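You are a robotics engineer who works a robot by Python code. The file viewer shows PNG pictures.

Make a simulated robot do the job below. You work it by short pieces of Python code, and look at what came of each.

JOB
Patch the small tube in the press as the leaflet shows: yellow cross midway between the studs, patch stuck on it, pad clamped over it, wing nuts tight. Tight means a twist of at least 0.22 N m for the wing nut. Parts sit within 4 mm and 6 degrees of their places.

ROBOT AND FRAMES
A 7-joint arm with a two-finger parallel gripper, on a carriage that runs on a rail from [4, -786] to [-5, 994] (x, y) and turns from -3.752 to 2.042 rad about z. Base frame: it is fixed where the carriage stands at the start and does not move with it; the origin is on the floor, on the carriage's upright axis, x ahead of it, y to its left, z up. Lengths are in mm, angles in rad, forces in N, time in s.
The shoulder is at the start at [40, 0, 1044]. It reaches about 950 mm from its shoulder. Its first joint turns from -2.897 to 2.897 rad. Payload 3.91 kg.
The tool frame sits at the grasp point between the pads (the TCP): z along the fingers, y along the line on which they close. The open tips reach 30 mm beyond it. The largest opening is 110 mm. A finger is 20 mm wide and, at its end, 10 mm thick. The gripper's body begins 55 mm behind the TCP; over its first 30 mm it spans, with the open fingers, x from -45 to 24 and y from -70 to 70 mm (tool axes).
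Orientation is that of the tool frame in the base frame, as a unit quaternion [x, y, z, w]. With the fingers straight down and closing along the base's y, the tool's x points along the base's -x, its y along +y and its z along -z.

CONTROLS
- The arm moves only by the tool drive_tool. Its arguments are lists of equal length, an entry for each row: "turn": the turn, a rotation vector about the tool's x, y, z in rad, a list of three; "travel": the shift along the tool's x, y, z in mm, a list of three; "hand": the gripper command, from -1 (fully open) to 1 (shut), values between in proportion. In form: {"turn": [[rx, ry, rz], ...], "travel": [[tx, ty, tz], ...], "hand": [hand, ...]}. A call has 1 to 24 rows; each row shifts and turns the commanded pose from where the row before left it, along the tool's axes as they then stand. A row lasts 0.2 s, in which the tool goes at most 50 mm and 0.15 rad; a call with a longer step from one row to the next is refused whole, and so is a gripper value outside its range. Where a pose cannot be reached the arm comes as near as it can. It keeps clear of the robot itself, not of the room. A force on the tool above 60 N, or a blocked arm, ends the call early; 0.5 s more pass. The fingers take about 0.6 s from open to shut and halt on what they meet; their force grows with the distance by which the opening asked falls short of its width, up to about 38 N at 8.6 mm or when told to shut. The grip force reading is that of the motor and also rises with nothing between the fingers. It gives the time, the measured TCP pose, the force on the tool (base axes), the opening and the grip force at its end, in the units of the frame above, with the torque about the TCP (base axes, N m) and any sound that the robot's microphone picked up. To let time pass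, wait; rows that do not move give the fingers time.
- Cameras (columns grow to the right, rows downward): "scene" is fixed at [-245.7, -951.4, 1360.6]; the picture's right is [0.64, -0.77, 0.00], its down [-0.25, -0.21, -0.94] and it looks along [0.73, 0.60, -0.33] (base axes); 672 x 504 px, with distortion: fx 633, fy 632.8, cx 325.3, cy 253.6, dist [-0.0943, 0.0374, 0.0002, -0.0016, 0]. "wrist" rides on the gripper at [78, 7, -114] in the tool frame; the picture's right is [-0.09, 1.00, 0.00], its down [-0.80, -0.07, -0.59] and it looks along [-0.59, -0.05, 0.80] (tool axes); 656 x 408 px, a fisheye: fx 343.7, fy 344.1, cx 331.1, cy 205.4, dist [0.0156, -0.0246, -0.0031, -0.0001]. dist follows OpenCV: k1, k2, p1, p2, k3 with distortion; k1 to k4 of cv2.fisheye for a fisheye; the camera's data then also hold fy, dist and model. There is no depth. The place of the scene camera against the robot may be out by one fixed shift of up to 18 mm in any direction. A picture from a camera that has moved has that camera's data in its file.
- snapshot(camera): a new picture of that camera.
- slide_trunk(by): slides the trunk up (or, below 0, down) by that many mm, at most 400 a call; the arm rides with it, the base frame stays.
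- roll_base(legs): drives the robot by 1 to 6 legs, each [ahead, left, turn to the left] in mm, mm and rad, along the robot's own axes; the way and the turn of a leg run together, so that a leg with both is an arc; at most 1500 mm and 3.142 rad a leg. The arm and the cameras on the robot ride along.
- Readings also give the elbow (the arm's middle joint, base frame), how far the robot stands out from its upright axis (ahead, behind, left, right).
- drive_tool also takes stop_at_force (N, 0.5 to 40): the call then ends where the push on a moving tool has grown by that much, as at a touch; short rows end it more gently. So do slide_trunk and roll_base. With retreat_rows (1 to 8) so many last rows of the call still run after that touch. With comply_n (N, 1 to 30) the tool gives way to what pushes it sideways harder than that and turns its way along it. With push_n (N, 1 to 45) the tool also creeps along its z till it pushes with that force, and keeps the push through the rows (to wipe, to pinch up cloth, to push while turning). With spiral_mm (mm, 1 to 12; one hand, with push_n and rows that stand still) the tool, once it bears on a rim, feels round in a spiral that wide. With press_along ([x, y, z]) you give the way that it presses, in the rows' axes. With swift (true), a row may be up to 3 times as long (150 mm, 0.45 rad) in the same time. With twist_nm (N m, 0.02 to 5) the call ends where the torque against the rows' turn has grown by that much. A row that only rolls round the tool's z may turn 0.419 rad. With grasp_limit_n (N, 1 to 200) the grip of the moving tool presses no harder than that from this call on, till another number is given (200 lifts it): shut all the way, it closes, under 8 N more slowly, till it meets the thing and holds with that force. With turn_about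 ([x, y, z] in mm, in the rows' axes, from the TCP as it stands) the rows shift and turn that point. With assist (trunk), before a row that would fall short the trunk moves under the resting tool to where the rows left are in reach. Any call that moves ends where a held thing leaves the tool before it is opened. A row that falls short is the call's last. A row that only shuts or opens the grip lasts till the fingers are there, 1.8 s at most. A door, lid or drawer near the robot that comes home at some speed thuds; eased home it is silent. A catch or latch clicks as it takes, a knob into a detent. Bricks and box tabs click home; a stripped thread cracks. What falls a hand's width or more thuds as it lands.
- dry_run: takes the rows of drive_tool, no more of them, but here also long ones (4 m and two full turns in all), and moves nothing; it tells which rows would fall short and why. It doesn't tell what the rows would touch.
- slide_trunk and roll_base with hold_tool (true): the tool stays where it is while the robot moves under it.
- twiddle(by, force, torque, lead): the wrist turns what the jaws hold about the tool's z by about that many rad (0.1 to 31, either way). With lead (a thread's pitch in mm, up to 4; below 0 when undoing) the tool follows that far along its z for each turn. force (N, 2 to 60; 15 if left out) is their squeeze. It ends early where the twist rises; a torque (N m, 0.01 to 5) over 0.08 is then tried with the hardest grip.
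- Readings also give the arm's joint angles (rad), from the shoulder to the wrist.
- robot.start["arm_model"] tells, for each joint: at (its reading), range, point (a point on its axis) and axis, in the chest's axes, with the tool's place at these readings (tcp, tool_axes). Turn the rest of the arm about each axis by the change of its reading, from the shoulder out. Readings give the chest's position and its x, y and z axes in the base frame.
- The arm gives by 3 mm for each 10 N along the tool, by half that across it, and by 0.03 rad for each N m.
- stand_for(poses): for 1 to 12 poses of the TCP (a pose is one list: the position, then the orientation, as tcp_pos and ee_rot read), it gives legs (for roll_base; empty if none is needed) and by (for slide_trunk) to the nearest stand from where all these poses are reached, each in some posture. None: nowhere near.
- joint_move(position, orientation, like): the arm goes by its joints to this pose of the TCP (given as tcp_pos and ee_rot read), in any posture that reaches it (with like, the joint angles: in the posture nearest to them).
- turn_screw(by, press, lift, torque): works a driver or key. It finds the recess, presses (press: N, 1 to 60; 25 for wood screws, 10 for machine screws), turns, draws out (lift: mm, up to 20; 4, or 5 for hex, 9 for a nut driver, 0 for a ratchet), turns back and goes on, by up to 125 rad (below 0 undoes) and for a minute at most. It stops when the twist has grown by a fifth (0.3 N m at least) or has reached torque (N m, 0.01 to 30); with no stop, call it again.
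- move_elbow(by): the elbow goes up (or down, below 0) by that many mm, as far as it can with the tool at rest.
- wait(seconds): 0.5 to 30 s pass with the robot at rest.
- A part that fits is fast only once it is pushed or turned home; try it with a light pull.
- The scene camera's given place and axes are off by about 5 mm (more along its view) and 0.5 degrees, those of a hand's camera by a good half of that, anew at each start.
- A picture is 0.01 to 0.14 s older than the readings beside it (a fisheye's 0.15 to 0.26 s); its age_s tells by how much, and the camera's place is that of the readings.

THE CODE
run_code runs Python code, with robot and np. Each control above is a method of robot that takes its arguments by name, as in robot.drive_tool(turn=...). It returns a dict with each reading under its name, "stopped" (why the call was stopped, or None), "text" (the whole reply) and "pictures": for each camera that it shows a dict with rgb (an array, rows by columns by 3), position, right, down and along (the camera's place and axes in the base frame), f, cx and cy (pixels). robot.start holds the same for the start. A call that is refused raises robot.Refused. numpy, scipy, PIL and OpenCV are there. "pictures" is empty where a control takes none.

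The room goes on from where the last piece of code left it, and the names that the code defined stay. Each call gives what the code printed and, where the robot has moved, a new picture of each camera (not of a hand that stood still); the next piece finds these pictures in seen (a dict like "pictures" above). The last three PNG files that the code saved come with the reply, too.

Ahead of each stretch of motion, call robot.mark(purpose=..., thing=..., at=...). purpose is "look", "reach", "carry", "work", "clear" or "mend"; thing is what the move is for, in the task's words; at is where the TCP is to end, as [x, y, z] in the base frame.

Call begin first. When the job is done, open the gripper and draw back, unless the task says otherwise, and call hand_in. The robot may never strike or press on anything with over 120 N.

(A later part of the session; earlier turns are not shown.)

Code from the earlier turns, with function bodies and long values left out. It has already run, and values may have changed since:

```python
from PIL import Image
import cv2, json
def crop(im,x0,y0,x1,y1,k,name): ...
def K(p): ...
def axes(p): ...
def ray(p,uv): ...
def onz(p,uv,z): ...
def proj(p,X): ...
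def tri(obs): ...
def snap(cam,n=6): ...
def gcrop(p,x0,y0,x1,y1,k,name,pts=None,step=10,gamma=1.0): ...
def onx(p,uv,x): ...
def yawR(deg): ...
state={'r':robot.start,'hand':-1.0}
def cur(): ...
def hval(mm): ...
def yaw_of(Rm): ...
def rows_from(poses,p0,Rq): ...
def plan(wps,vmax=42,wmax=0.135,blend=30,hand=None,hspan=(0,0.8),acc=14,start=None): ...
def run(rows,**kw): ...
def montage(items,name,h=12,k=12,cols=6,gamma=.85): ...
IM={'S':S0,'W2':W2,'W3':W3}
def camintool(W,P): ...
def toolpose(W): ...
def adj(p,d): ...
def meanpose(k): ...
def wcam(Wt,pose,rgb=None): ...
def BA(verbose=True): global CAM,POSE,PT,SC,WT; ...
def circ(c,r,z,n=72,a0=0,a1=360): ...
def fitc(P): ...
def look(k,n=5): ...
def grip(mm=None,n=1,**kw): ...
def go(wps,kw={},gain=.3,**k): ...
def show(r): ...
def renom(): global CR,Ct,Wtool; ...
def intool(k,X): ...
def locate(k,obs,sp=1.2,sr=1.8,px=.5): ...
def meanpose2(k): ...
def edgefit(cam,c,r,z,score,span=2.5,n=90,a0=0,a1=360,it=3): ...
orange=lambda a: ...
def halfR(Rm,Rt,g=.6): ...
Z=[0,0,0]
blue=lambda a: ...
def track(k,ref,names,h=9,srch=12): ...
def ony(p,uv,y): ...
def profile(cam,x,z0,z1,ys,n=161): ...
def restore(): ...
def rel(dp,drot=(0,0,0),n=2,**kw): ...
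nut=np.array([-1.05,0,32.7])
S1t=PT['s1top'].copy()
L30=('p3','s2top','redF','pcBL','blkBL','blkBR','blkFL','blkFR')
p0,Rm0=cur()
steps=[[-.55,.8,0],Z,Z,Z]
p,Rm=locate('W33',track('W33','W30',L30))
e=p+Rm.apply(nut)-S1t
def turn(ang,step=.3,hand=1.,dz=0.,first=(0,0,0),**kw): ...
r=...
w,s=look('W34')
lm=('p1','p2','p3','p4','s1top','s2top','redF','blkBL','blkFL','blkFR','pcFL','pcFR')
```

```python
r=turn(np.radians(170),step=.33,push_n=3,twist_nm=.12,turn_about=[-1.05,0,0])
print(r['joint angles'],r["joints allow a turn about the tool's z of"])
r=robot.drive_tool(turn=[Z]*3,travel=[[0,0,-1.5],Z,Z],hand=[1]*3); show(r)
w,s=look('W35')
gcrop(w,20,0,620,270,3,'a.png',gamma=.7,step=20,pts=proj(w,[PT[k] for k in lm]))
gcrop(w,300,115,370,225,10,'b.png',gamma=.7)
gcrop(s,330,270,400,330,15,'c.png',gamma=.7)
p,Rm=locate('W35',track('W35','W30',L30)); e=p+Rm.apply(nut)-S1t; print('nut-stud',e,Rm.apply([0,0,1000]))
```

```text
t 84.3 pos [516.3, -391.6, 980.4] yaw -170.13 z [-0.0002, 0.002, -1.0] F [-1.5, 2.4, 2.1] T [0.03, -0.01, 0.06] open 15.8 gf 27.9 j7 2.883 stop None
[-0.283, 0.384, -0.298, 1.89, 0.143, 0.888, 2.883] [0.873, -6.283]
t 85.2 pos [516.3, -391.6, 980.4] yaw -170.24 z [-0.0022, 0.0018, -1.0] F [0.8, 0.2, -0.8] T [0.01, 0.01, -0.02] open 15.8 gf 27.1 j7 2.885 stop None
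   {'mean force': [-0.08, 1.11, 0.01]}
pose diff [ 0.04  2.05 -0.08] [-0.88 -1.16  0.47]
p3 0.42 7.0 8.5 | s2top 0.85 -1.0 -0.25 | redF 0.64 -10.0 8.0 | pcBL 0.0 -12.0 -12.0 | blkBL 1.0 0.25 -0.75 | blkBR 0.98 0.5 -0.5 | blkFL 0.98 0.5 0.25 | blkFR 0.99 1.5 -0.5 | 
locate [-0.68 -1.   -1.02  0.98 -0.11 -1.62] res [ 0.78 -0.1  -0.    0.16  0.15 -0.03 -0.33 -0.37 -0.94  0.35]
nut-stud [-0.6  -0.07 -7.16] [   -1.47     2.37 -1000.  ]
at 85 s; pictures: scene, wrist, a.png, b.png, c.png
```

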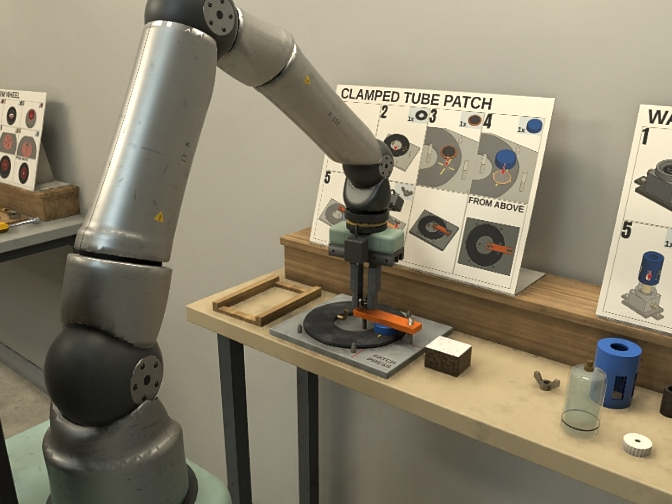

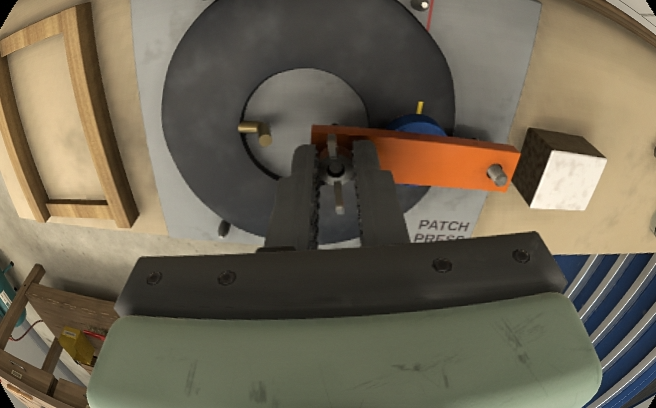

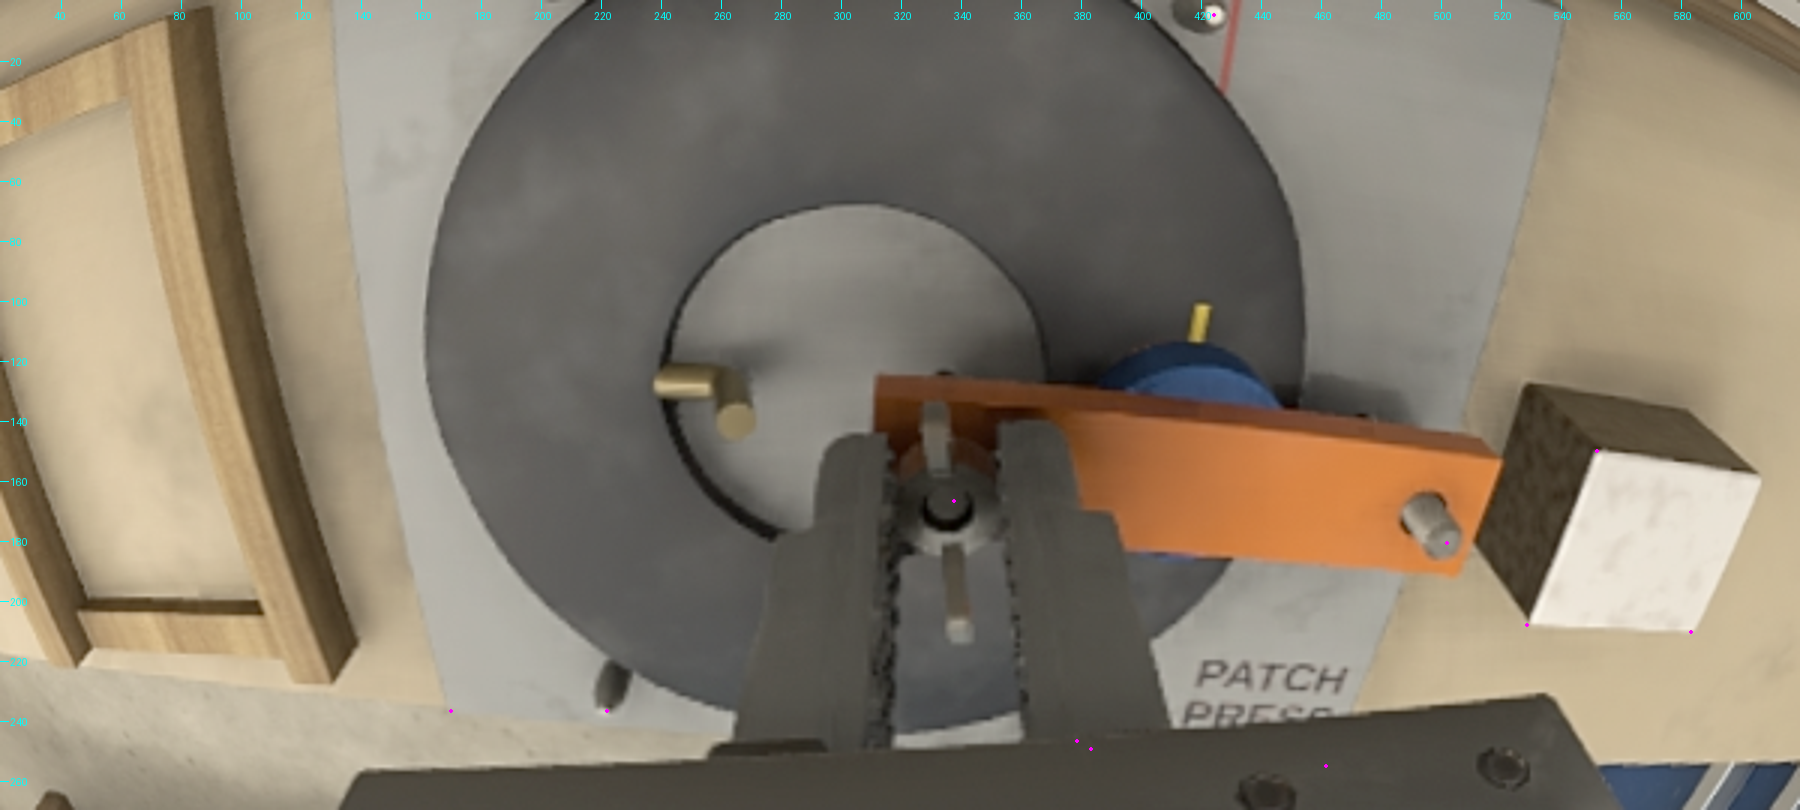

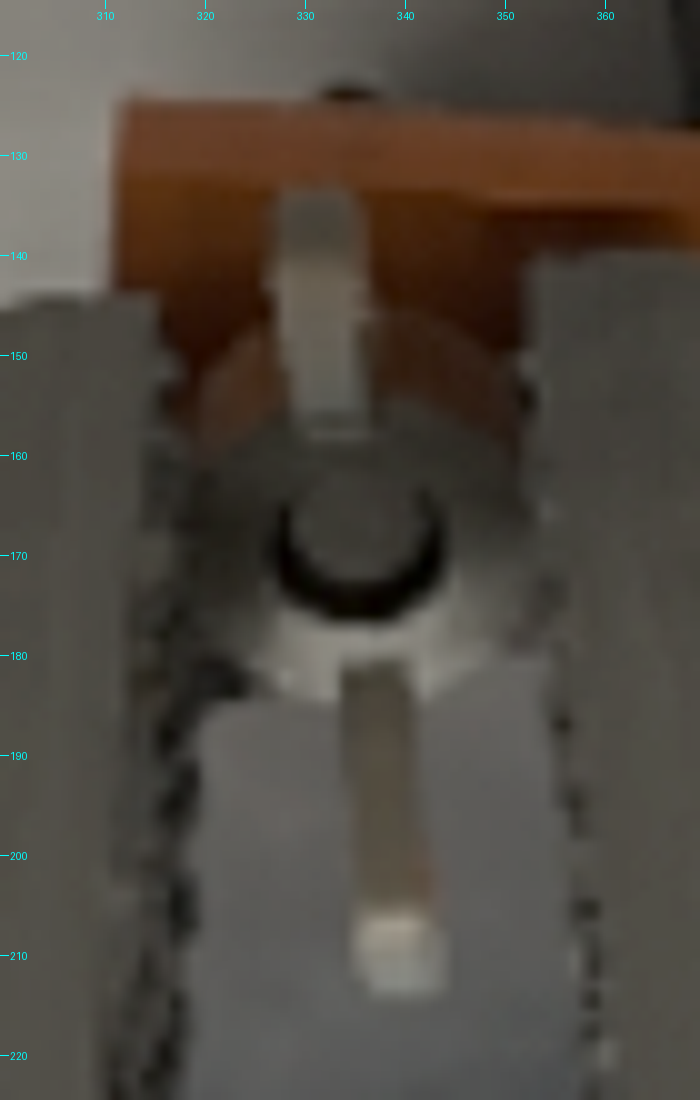

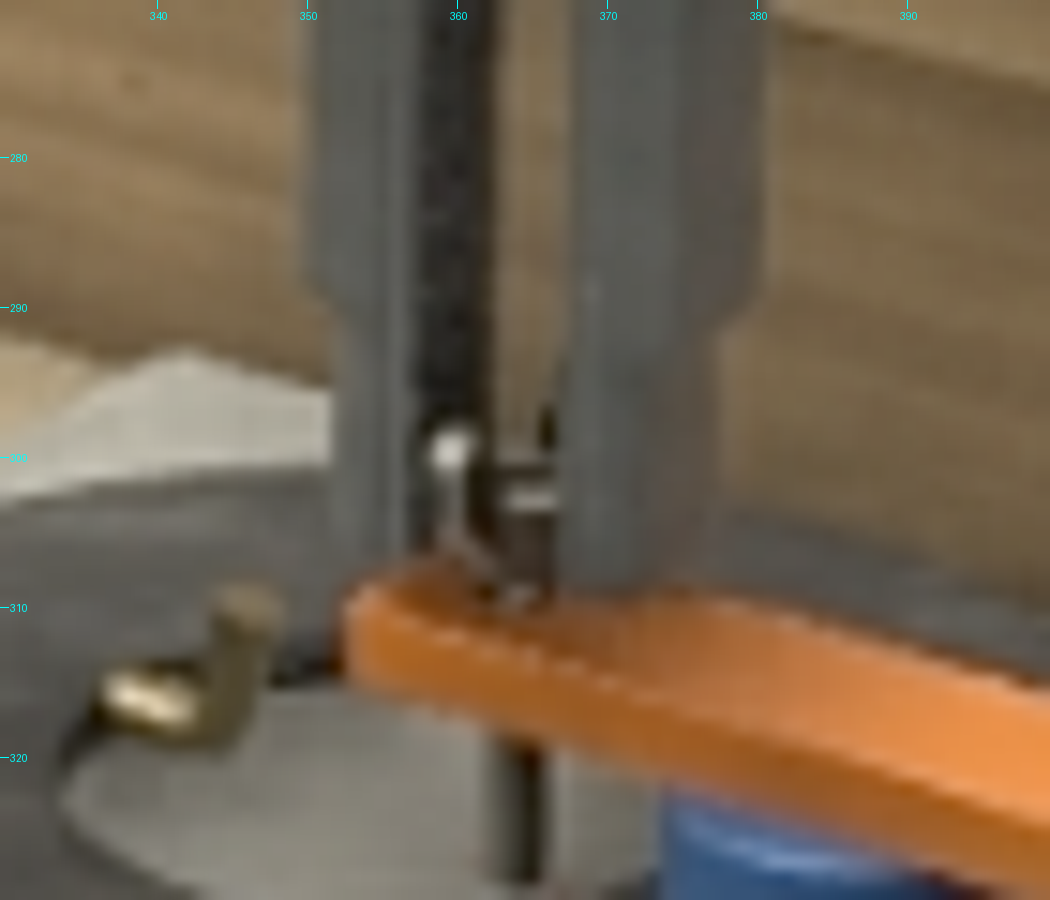

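```python
def rewind(ang=2*np.pi,shift=(0,0,0),limit=30):
    r=grip(52)
    n=int(np.ceil(ang/.41)); sh=np.array(shift,float)
    tr=[sh.tolist()]+[Z]*(n-1)
    r=robot.drive_tool(turn=[[0,0,-ang/n]]*n+[Z],travel=tr+[Z],hand=[hval(52)]*n+[1],grasp_limit_n=limit); show(r); state['hand']=1.
    return r
r=rewind(shift=(-1.05,0,-1.0))
w,s=look('W36')
gcrop(w,290,115,380,225,10,'b.png',gamma=.7,pts=proj(WT,[[0,0,24.5]]))
gcrop(s,330,270,400,330,15,'c.png',gamma=.7)
print(r['joint angles'],r["joints allow a turn about the tool's z of"])
```

```text
t 85.8 pos [516.6, -391.6, 981.5] yaw -170.24 z [-0.0022, 0.0018, -1.0] F [-0.6, 0.0, 0.1] T [-0.01, 0.0, 0.03] open 52.0 gf 0.0 j7 2.885 stop None
   {'mean force': [-0.4, 0.08, -0.23]}
t 90.5 pos [514.8, -390.3, 982.3] yaw -169.90 z [0.0025, -0.0058, -1.0] F [-0.1, 0.9, -0.3] T [0.03, -0.02, 0.0] open 15.6 gf 29.0 j7 -2.787 stop None
pose diff [-1.85 -0.09 -0.13] [0.77 2.25 4.2 ]
[0.738, 0.569, 1.012, 1.895, -0.579, 1.004, -2.787] [6.283, -0.698]
at 91 s; pictures: scene, wrist, b.png, c.png
```

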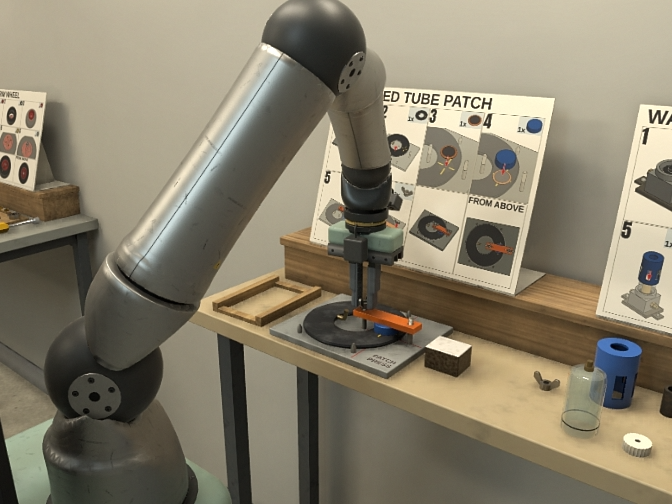

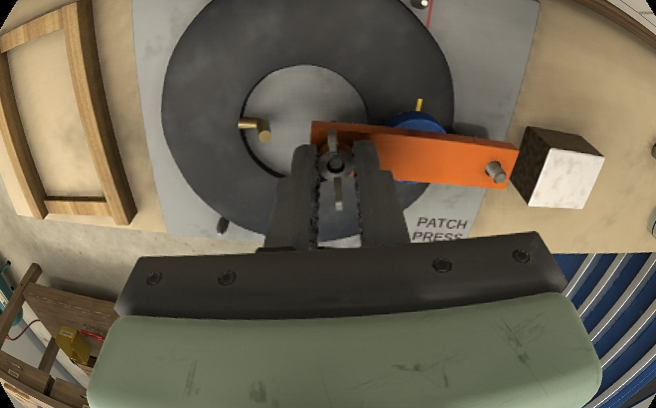

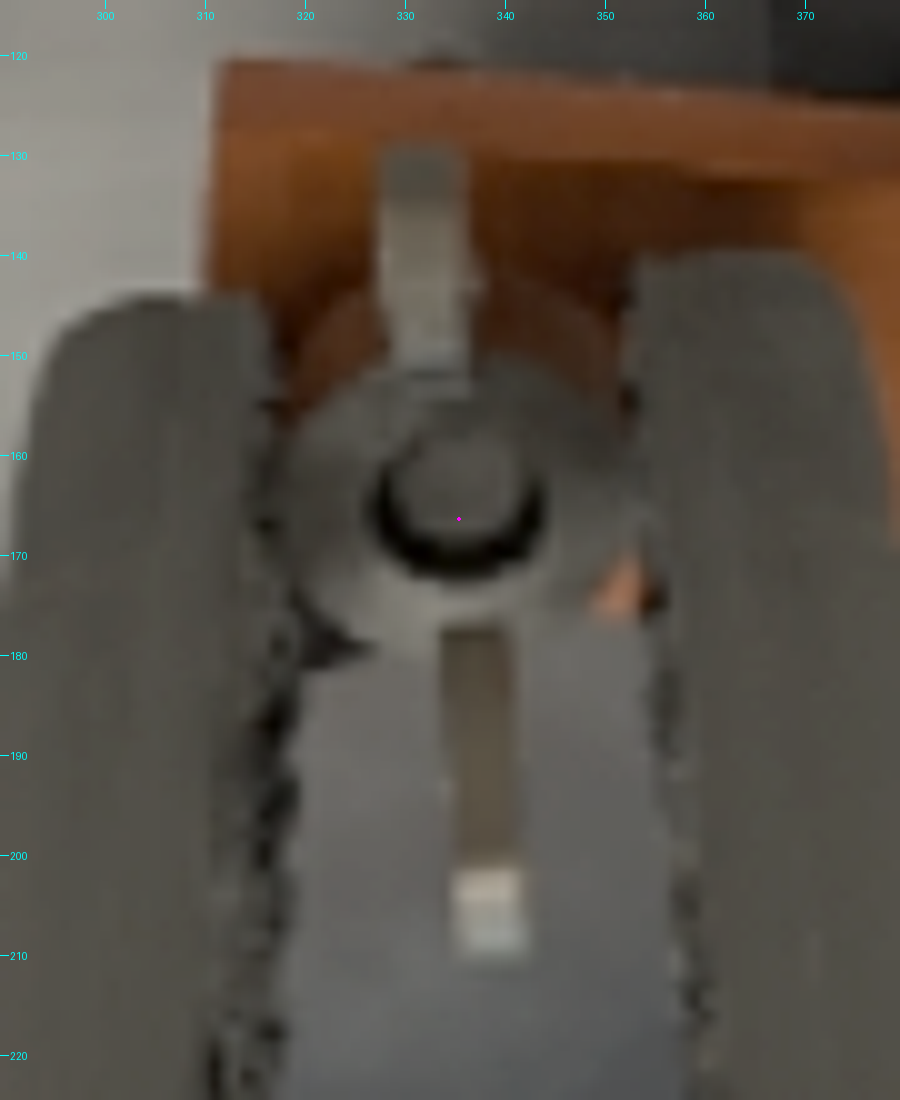

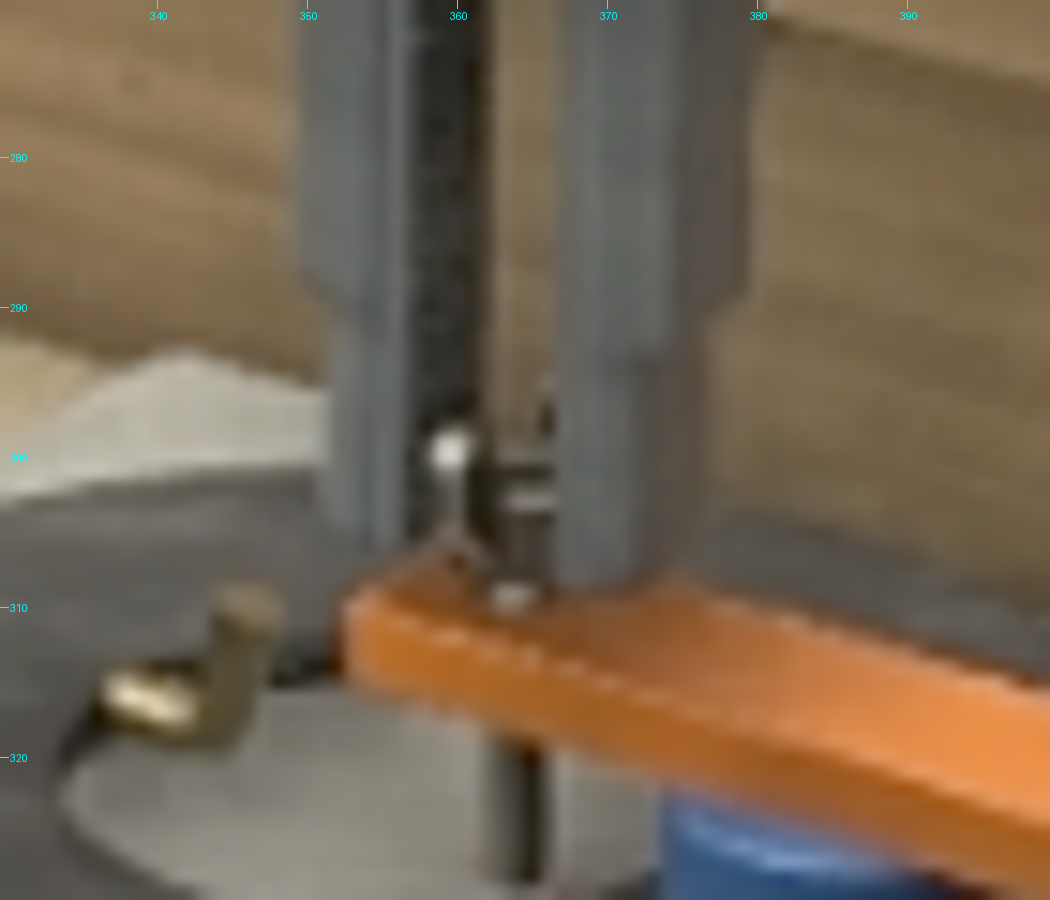

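```python
r=turn(2*np.pi,step=.35,dz=1.25,twist_nm=.12)
if not r['stopped']: r=grip(52)
w,s=look('W37')
gcrop(w,270,115,400,225,8,'b.png',gamma=.7,pts=proj(WT,[[0,0,25.5]]))
def side(items,box,k,name,gamma=.7):
    x0,y0,x1,y1=box; ims=[]
    for it in items: gcrop(it,x0,y0,x1,y1,k,'/tmp/t.jpg',gamma=gamma); ims.append(np.array(Image.open('/tmp/t.jpg')))
    Image.fromarray(np.vstack(ims)).save(name)
side([IM['SW27'],s],(335,290,435,342),12,'c.png')
```

```text
t 94.5 pos [514.5, -392.2, 981.6] yaw -170.13 z [-0.0056, -0.0045, -1.0] F [-2.6, 1.8, 2.8] T [0.1, 0.11, 0.03] open 15.6 gf 29.2 j7 2.868 stop None
t 95.5 pos [514.4, -392.3, 981.6] yaw -170.48 z [-0.0038, -0.0023, -1.0] F [0.6, -0.9, -1.1] T [-0.02, 0.01, 0.02] open 51.7 gf 0.0 j7 2.871 stop None
   {'mean force': [-0.07, 0.11, 0.22]}
pose diff [ 0.55  1.13 -0.56] [ 0.25 -0.28  3.01]
at 96 s; pictures: scene, wrist, b.png, c.png
```

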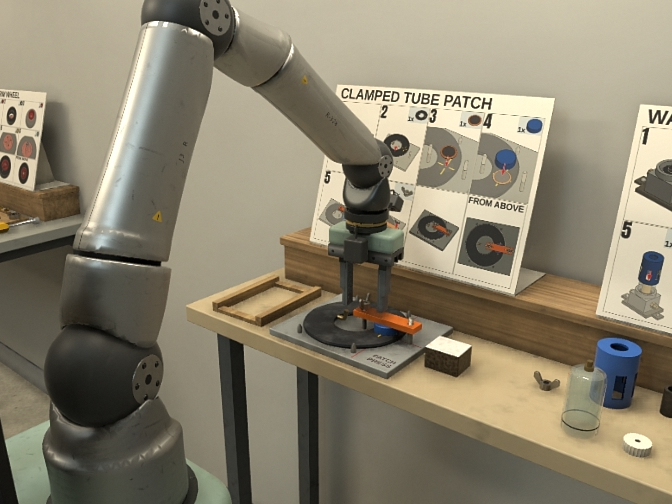

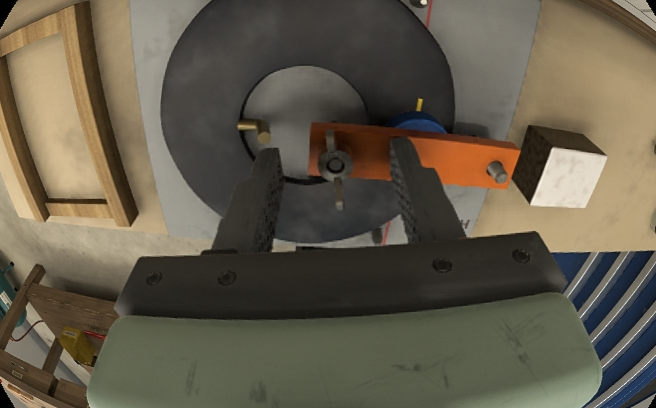

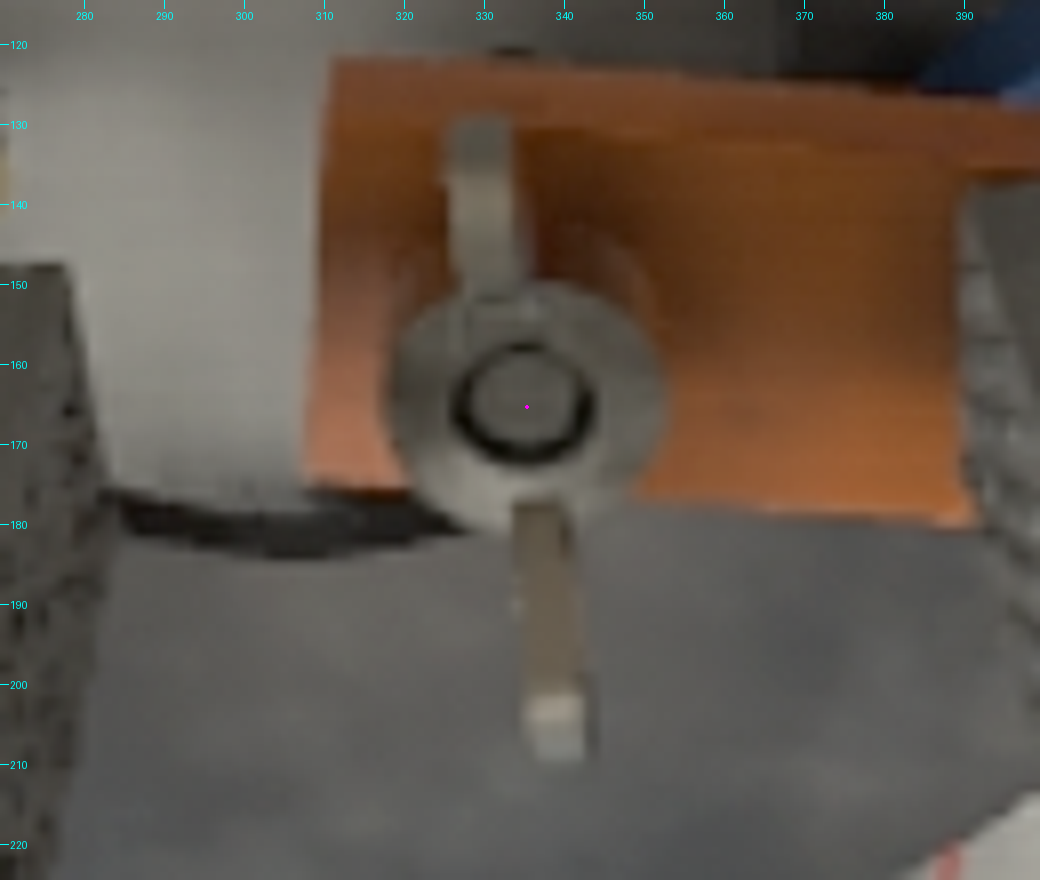

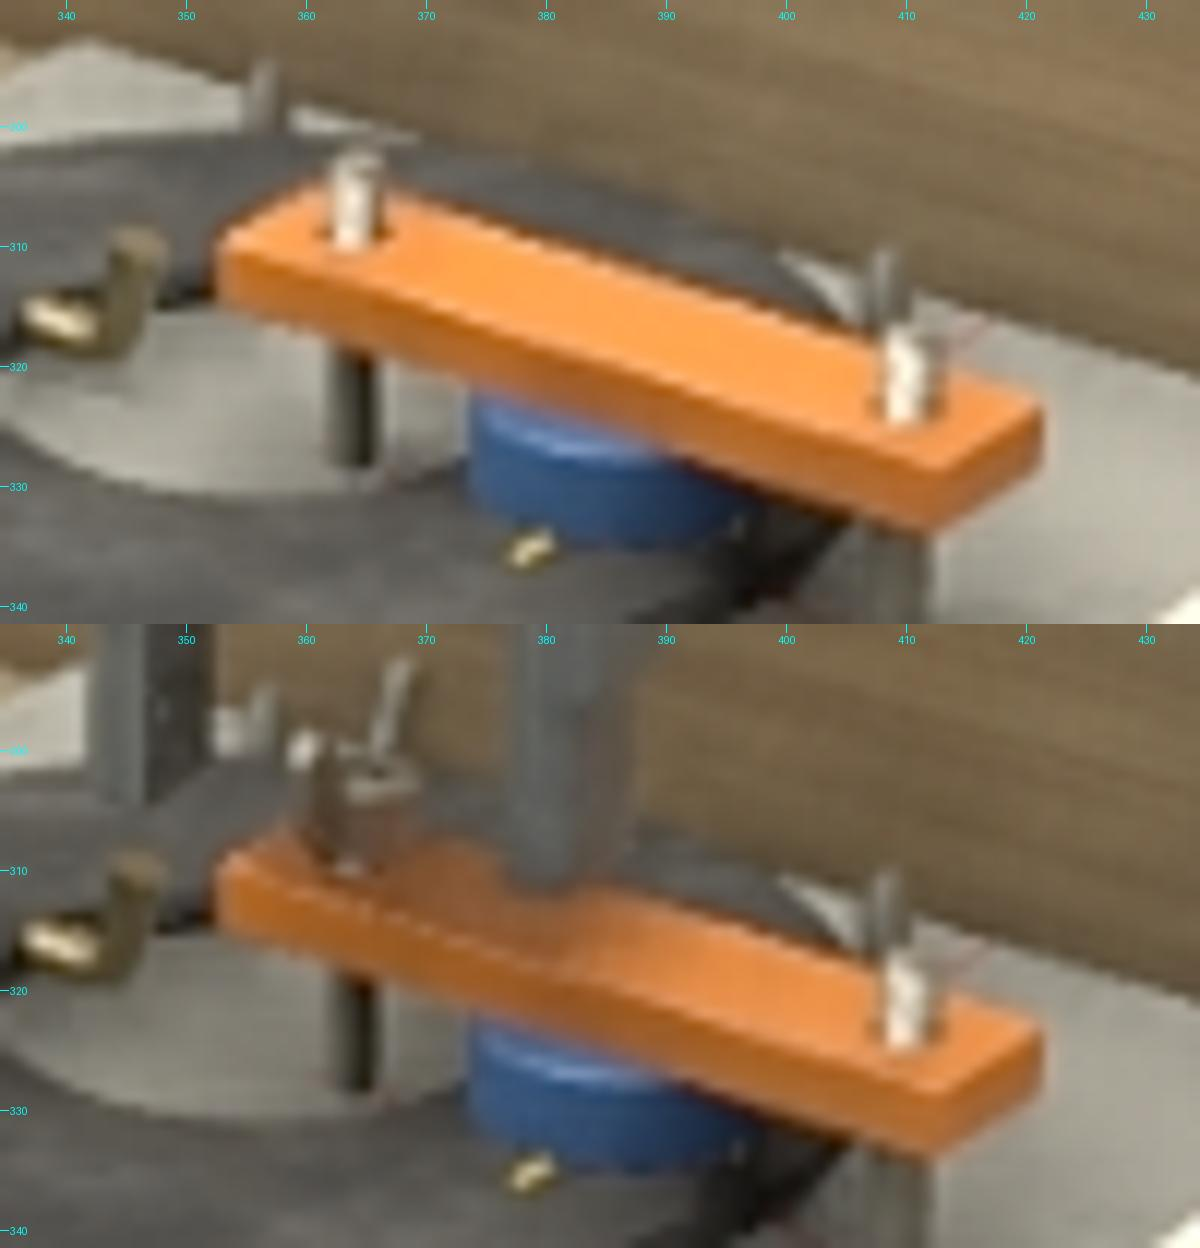

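```python
def rewind(ang=2*np.pi,shift=(0,0,0),limit=30):
    if state['hand']>hval(50): grip(52)
    n=int(np.ceil(ang/.41)); sh=np.array(shift,float)
    tr=[sh.tolist()]+[Z]*(n-1)
    r=robot.drive_tool(turn=[[0,0,-ang/n]]*n+[Z],travel=tr+[Z],hand=[hval(52)]*n+[1],grasp_limit_n=limit); show(r); state['hand']=1.
    return r
r=rewind(2*np.pi+.03)
r=turn(2*np.pi+.03,step=.35,dz=1.25,twist_nm=.12)
if not r['stopped']: r=grip(52)
w,s=look('W38')
gcrop(w,270,115,400,225,8,'b.png',gamma=.7,pts=proj(WT,[[0,0,25.5]]))
side([IM['SW37'],s],(335,290,435,342),12,'c.png')
```

```text
t 100.3 pos [515.4, -391.0, 981.4] yaw -168.07 z [0.0004, -0.004, -1.0] F [-0.5, 0.8, 0.6] T [0.0, -0.01, 0.01] open 16.0 gf 29.3 j7 -2.836 stop None
t 104.6 pos [515.3, -391.5, 978.0] yaw -170.36 z [0.0042, -0.0017, -1.0] F [0.6, 0.2, -0.4] T [-0.02, 0.01, 0.05] open 16.0 gf 28.5 j7 2.854 stop None
t 105.1 pos [515.3, -391.6, 978.0] yaw -170.36 z [0.0042, -0.0017, -1.0] F [0.5, 0.2, 0.9] T [0.0, 0.04, -0.01] open 51.9 gf 0.0 j7 2.854 stop None
   {'mean force': [0.17, 0.14, 0.0]}
pose diff [-0.59  1.85 -0.09] [1.12 1.01 2.84]
at 105 s; pictures: scene, wrist, b.png, c.png
```

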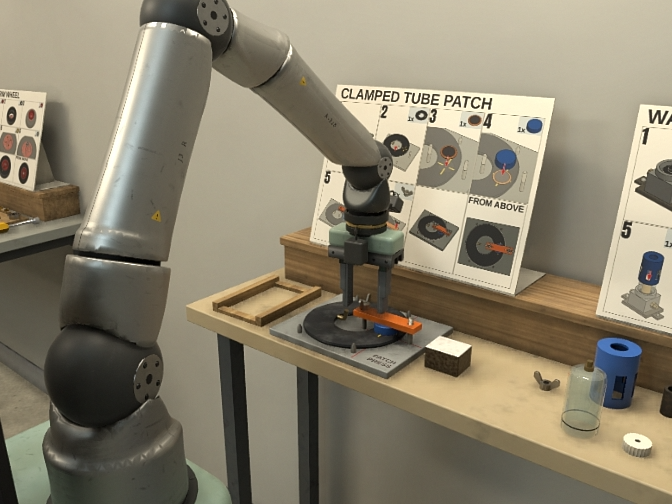

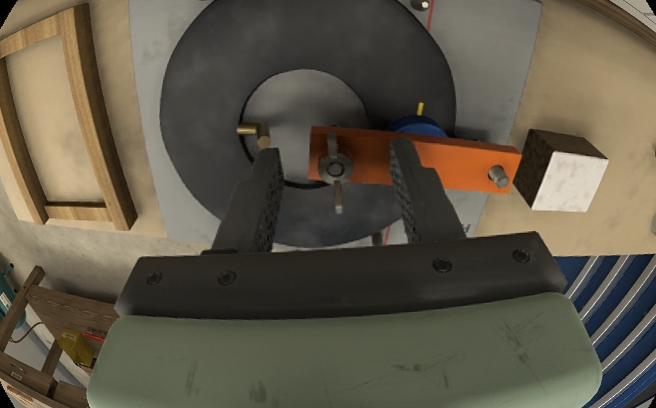

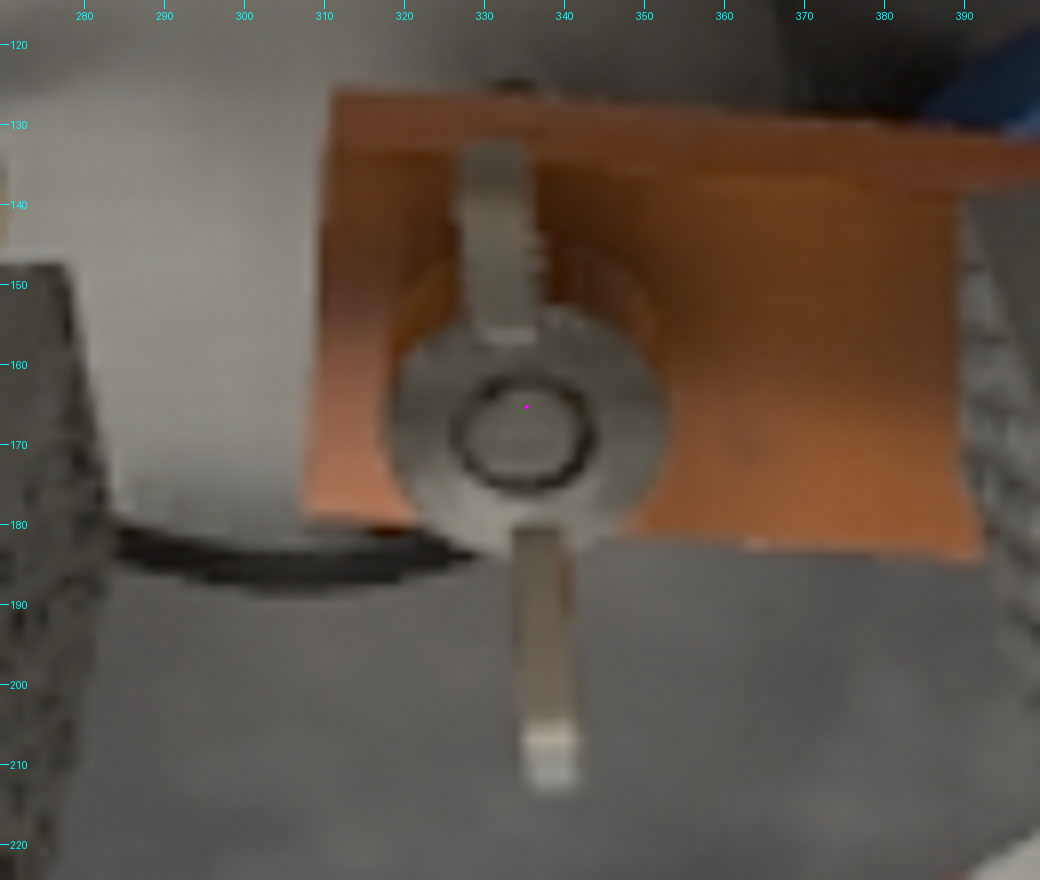

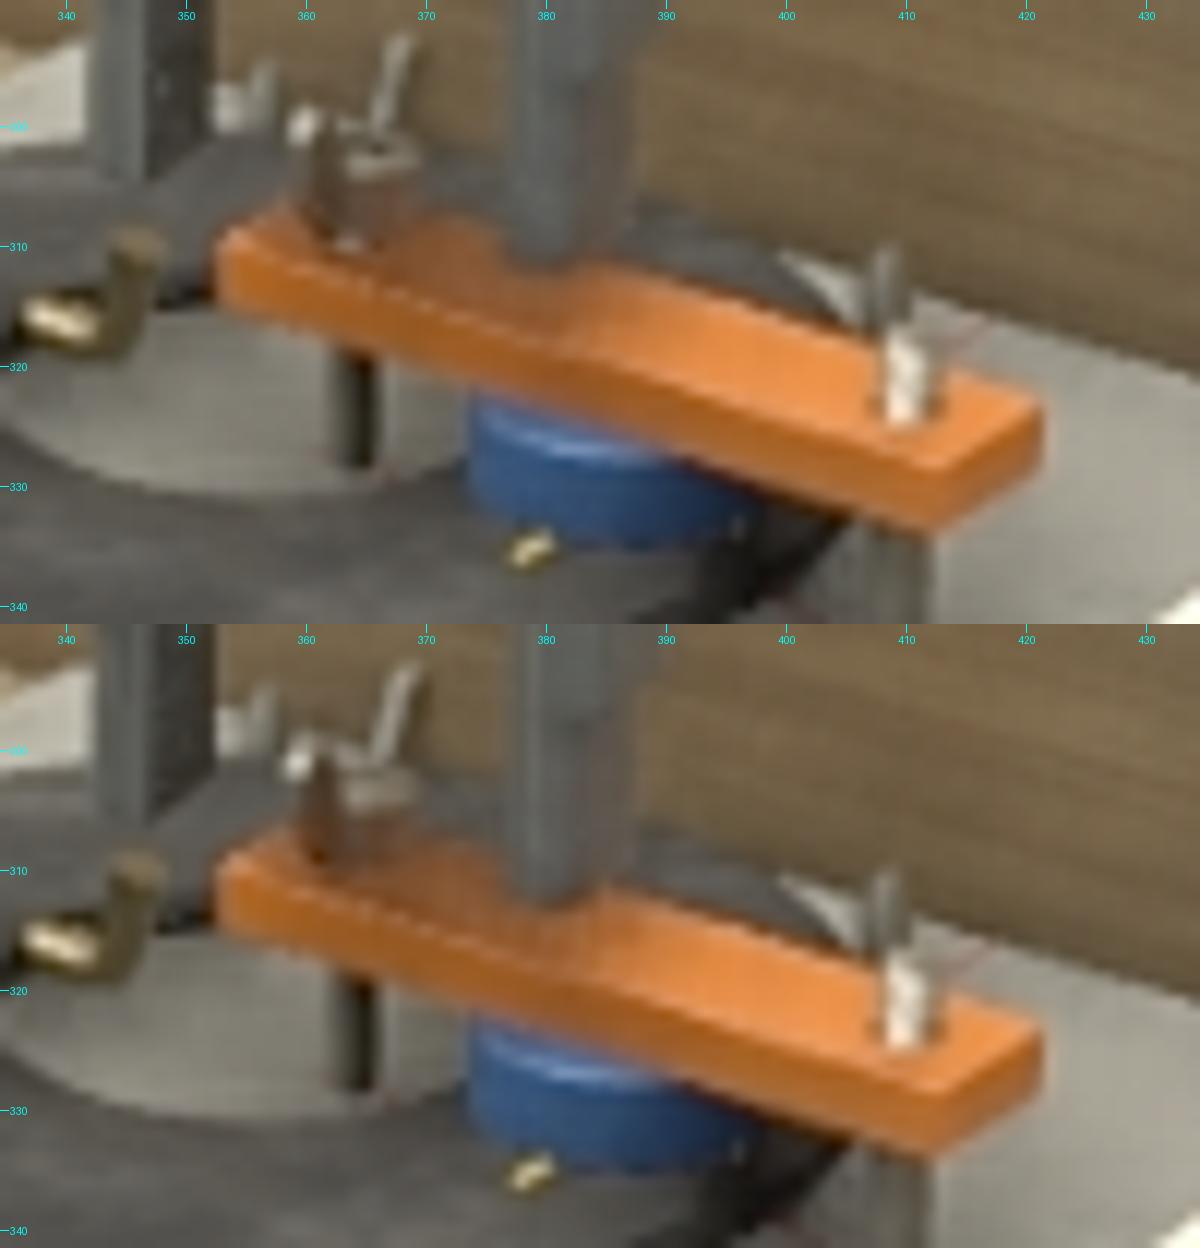

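```python
def barshift(s,ref='SW27',box=(400,322,425,338)):
    x0,y0,x1,y1=box; f=lambda im:(lambda a:np.float32((a[...,0]-a[...,2])/(a.sum(-1)+30)))(im[y0:y1,x0:x1].astype(float))
    M=np.eye(2,3,dtype=np.float32); cc,M=cv2.findTransformECC(f(IM[ref]['rgb']),f(s['rgb']),M,cv2.MOTION_TRANSLATION,(3,100,1e-6),None,1)
    return round(cc,3),M[:,2]*1.65
print(barshift(s))
r=rewind(2*np.pi,shift=(0,0,-.6))
r=turn(np.radians(215),step=.25,dz=.6,twist_nm=.10)
w,s=look('W39'); print(barshift(s))
gcrop(w,270,115,400,225,8,'b.png',gamma=.7,pts=proj(WT,[[0,0,25.5]]))
side([IM['SW38'],s],(335,290,435,342),12,'c.png')
```

```text
(0.998, array([0.14, 0.03], dtype=float32))
t 109.9 pos [515.4, -392.2, 978.9] yaw -169.90 z [-0.002, -0.0002, -1.0] F [-1.8, 2.2, 0.0] T [0.07, -0.02, -0.01] open 15.8 gf 28.6 j7 -2.815 stop None
t 113.5 pos [514.4, -392.2, 979.0] yaw -25.18 z [0.0039, -0.0009, -1.0] F [1.4, 1.8, 0.0] T [-0.01, -0.04, 0.0] open 15.8 gf 28.3 j7 0.522 stop None
pose diff [ 1.19  0.3  -0.06] [ 1.32 -0.62  0.58]
(0.997, array([0.18, 0.04], dtype=float32))
at 113 s; pictures: scene, wrist, b.png, c.png
```

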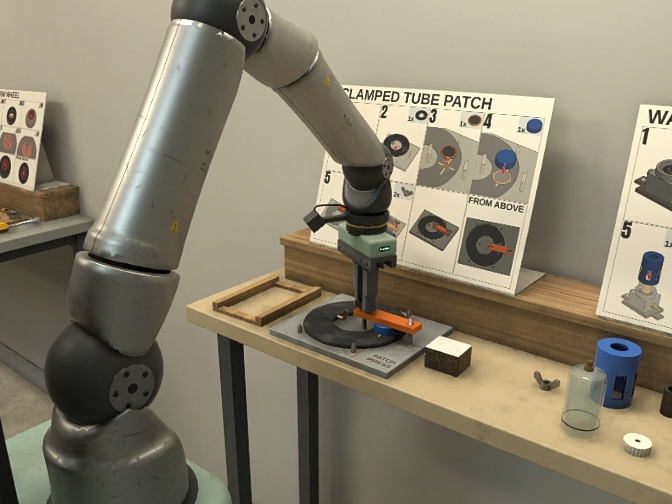

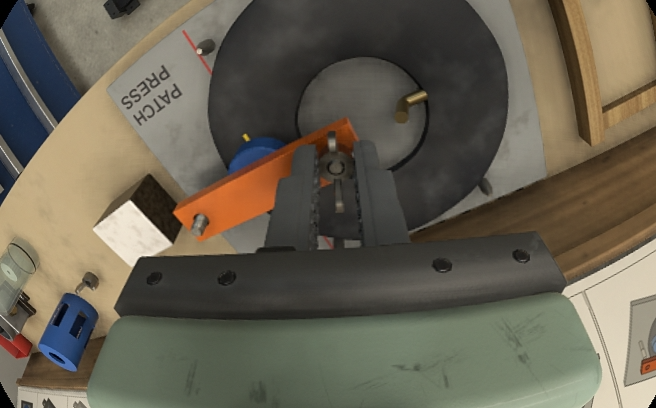

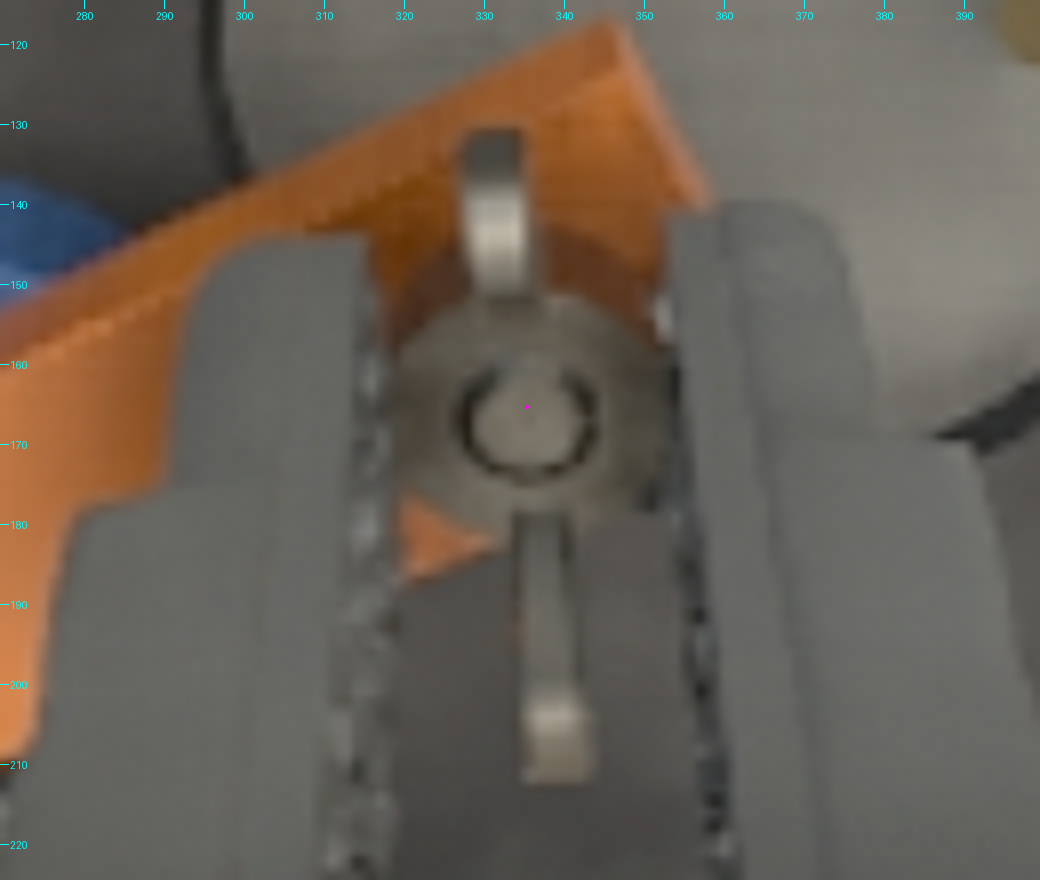

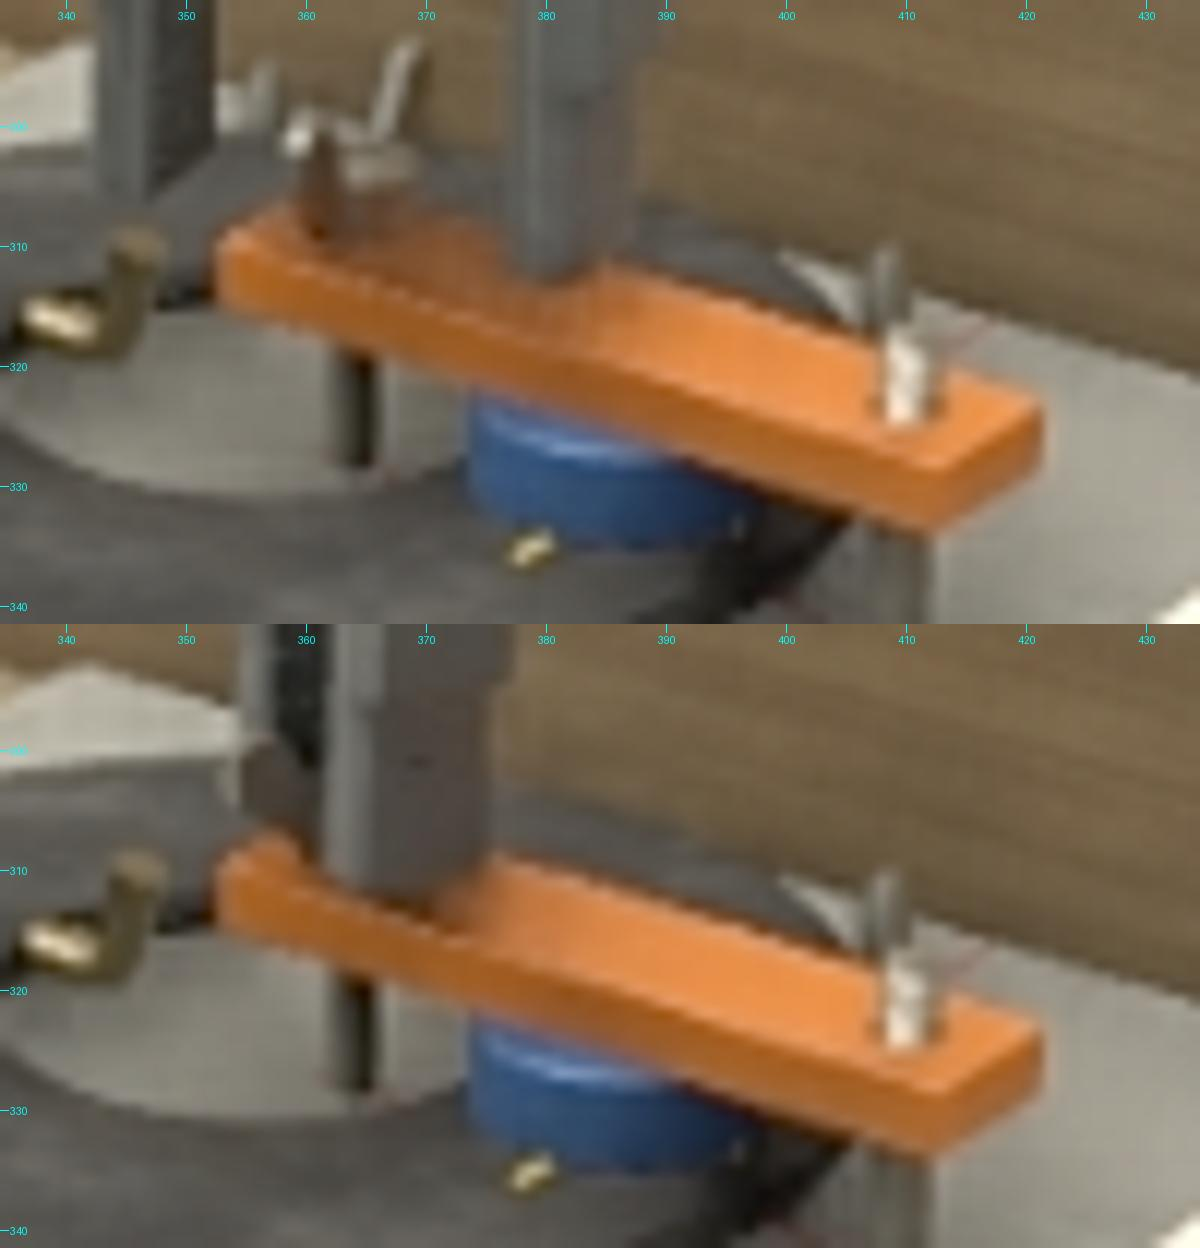

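```python
r=turn(np.radians(145),step=.2,dz=.45,twist_nm=.10)
w,s=look('W40'); print(barshift(s))
gcrop(w,270,115,400,225,8,'b.png',gamma=.7,pts=proj(WT,[[0,0,25.5]]))
side([IM['SW38'],s],(335,290,435,342),12,'c.png')
```

```text
t 116.4 pos [514.7, -391.4, 979.2] yaw -170.02 z [-0.0018, -0.0022, -1.0] F [-0.1, 0.1, -0.4] T [-0.02, 0.01, 0.04] open 15.8 gf 28.1 j7 2.855 stop None
pose diff [ 0.01  1.44 -1.91] [-0.38 -0.31  0.48]
(0.998, array([0.15, 0.04], dtype=float32))
at 116 s; pictures: scene, wrist, b.png, c.png
```

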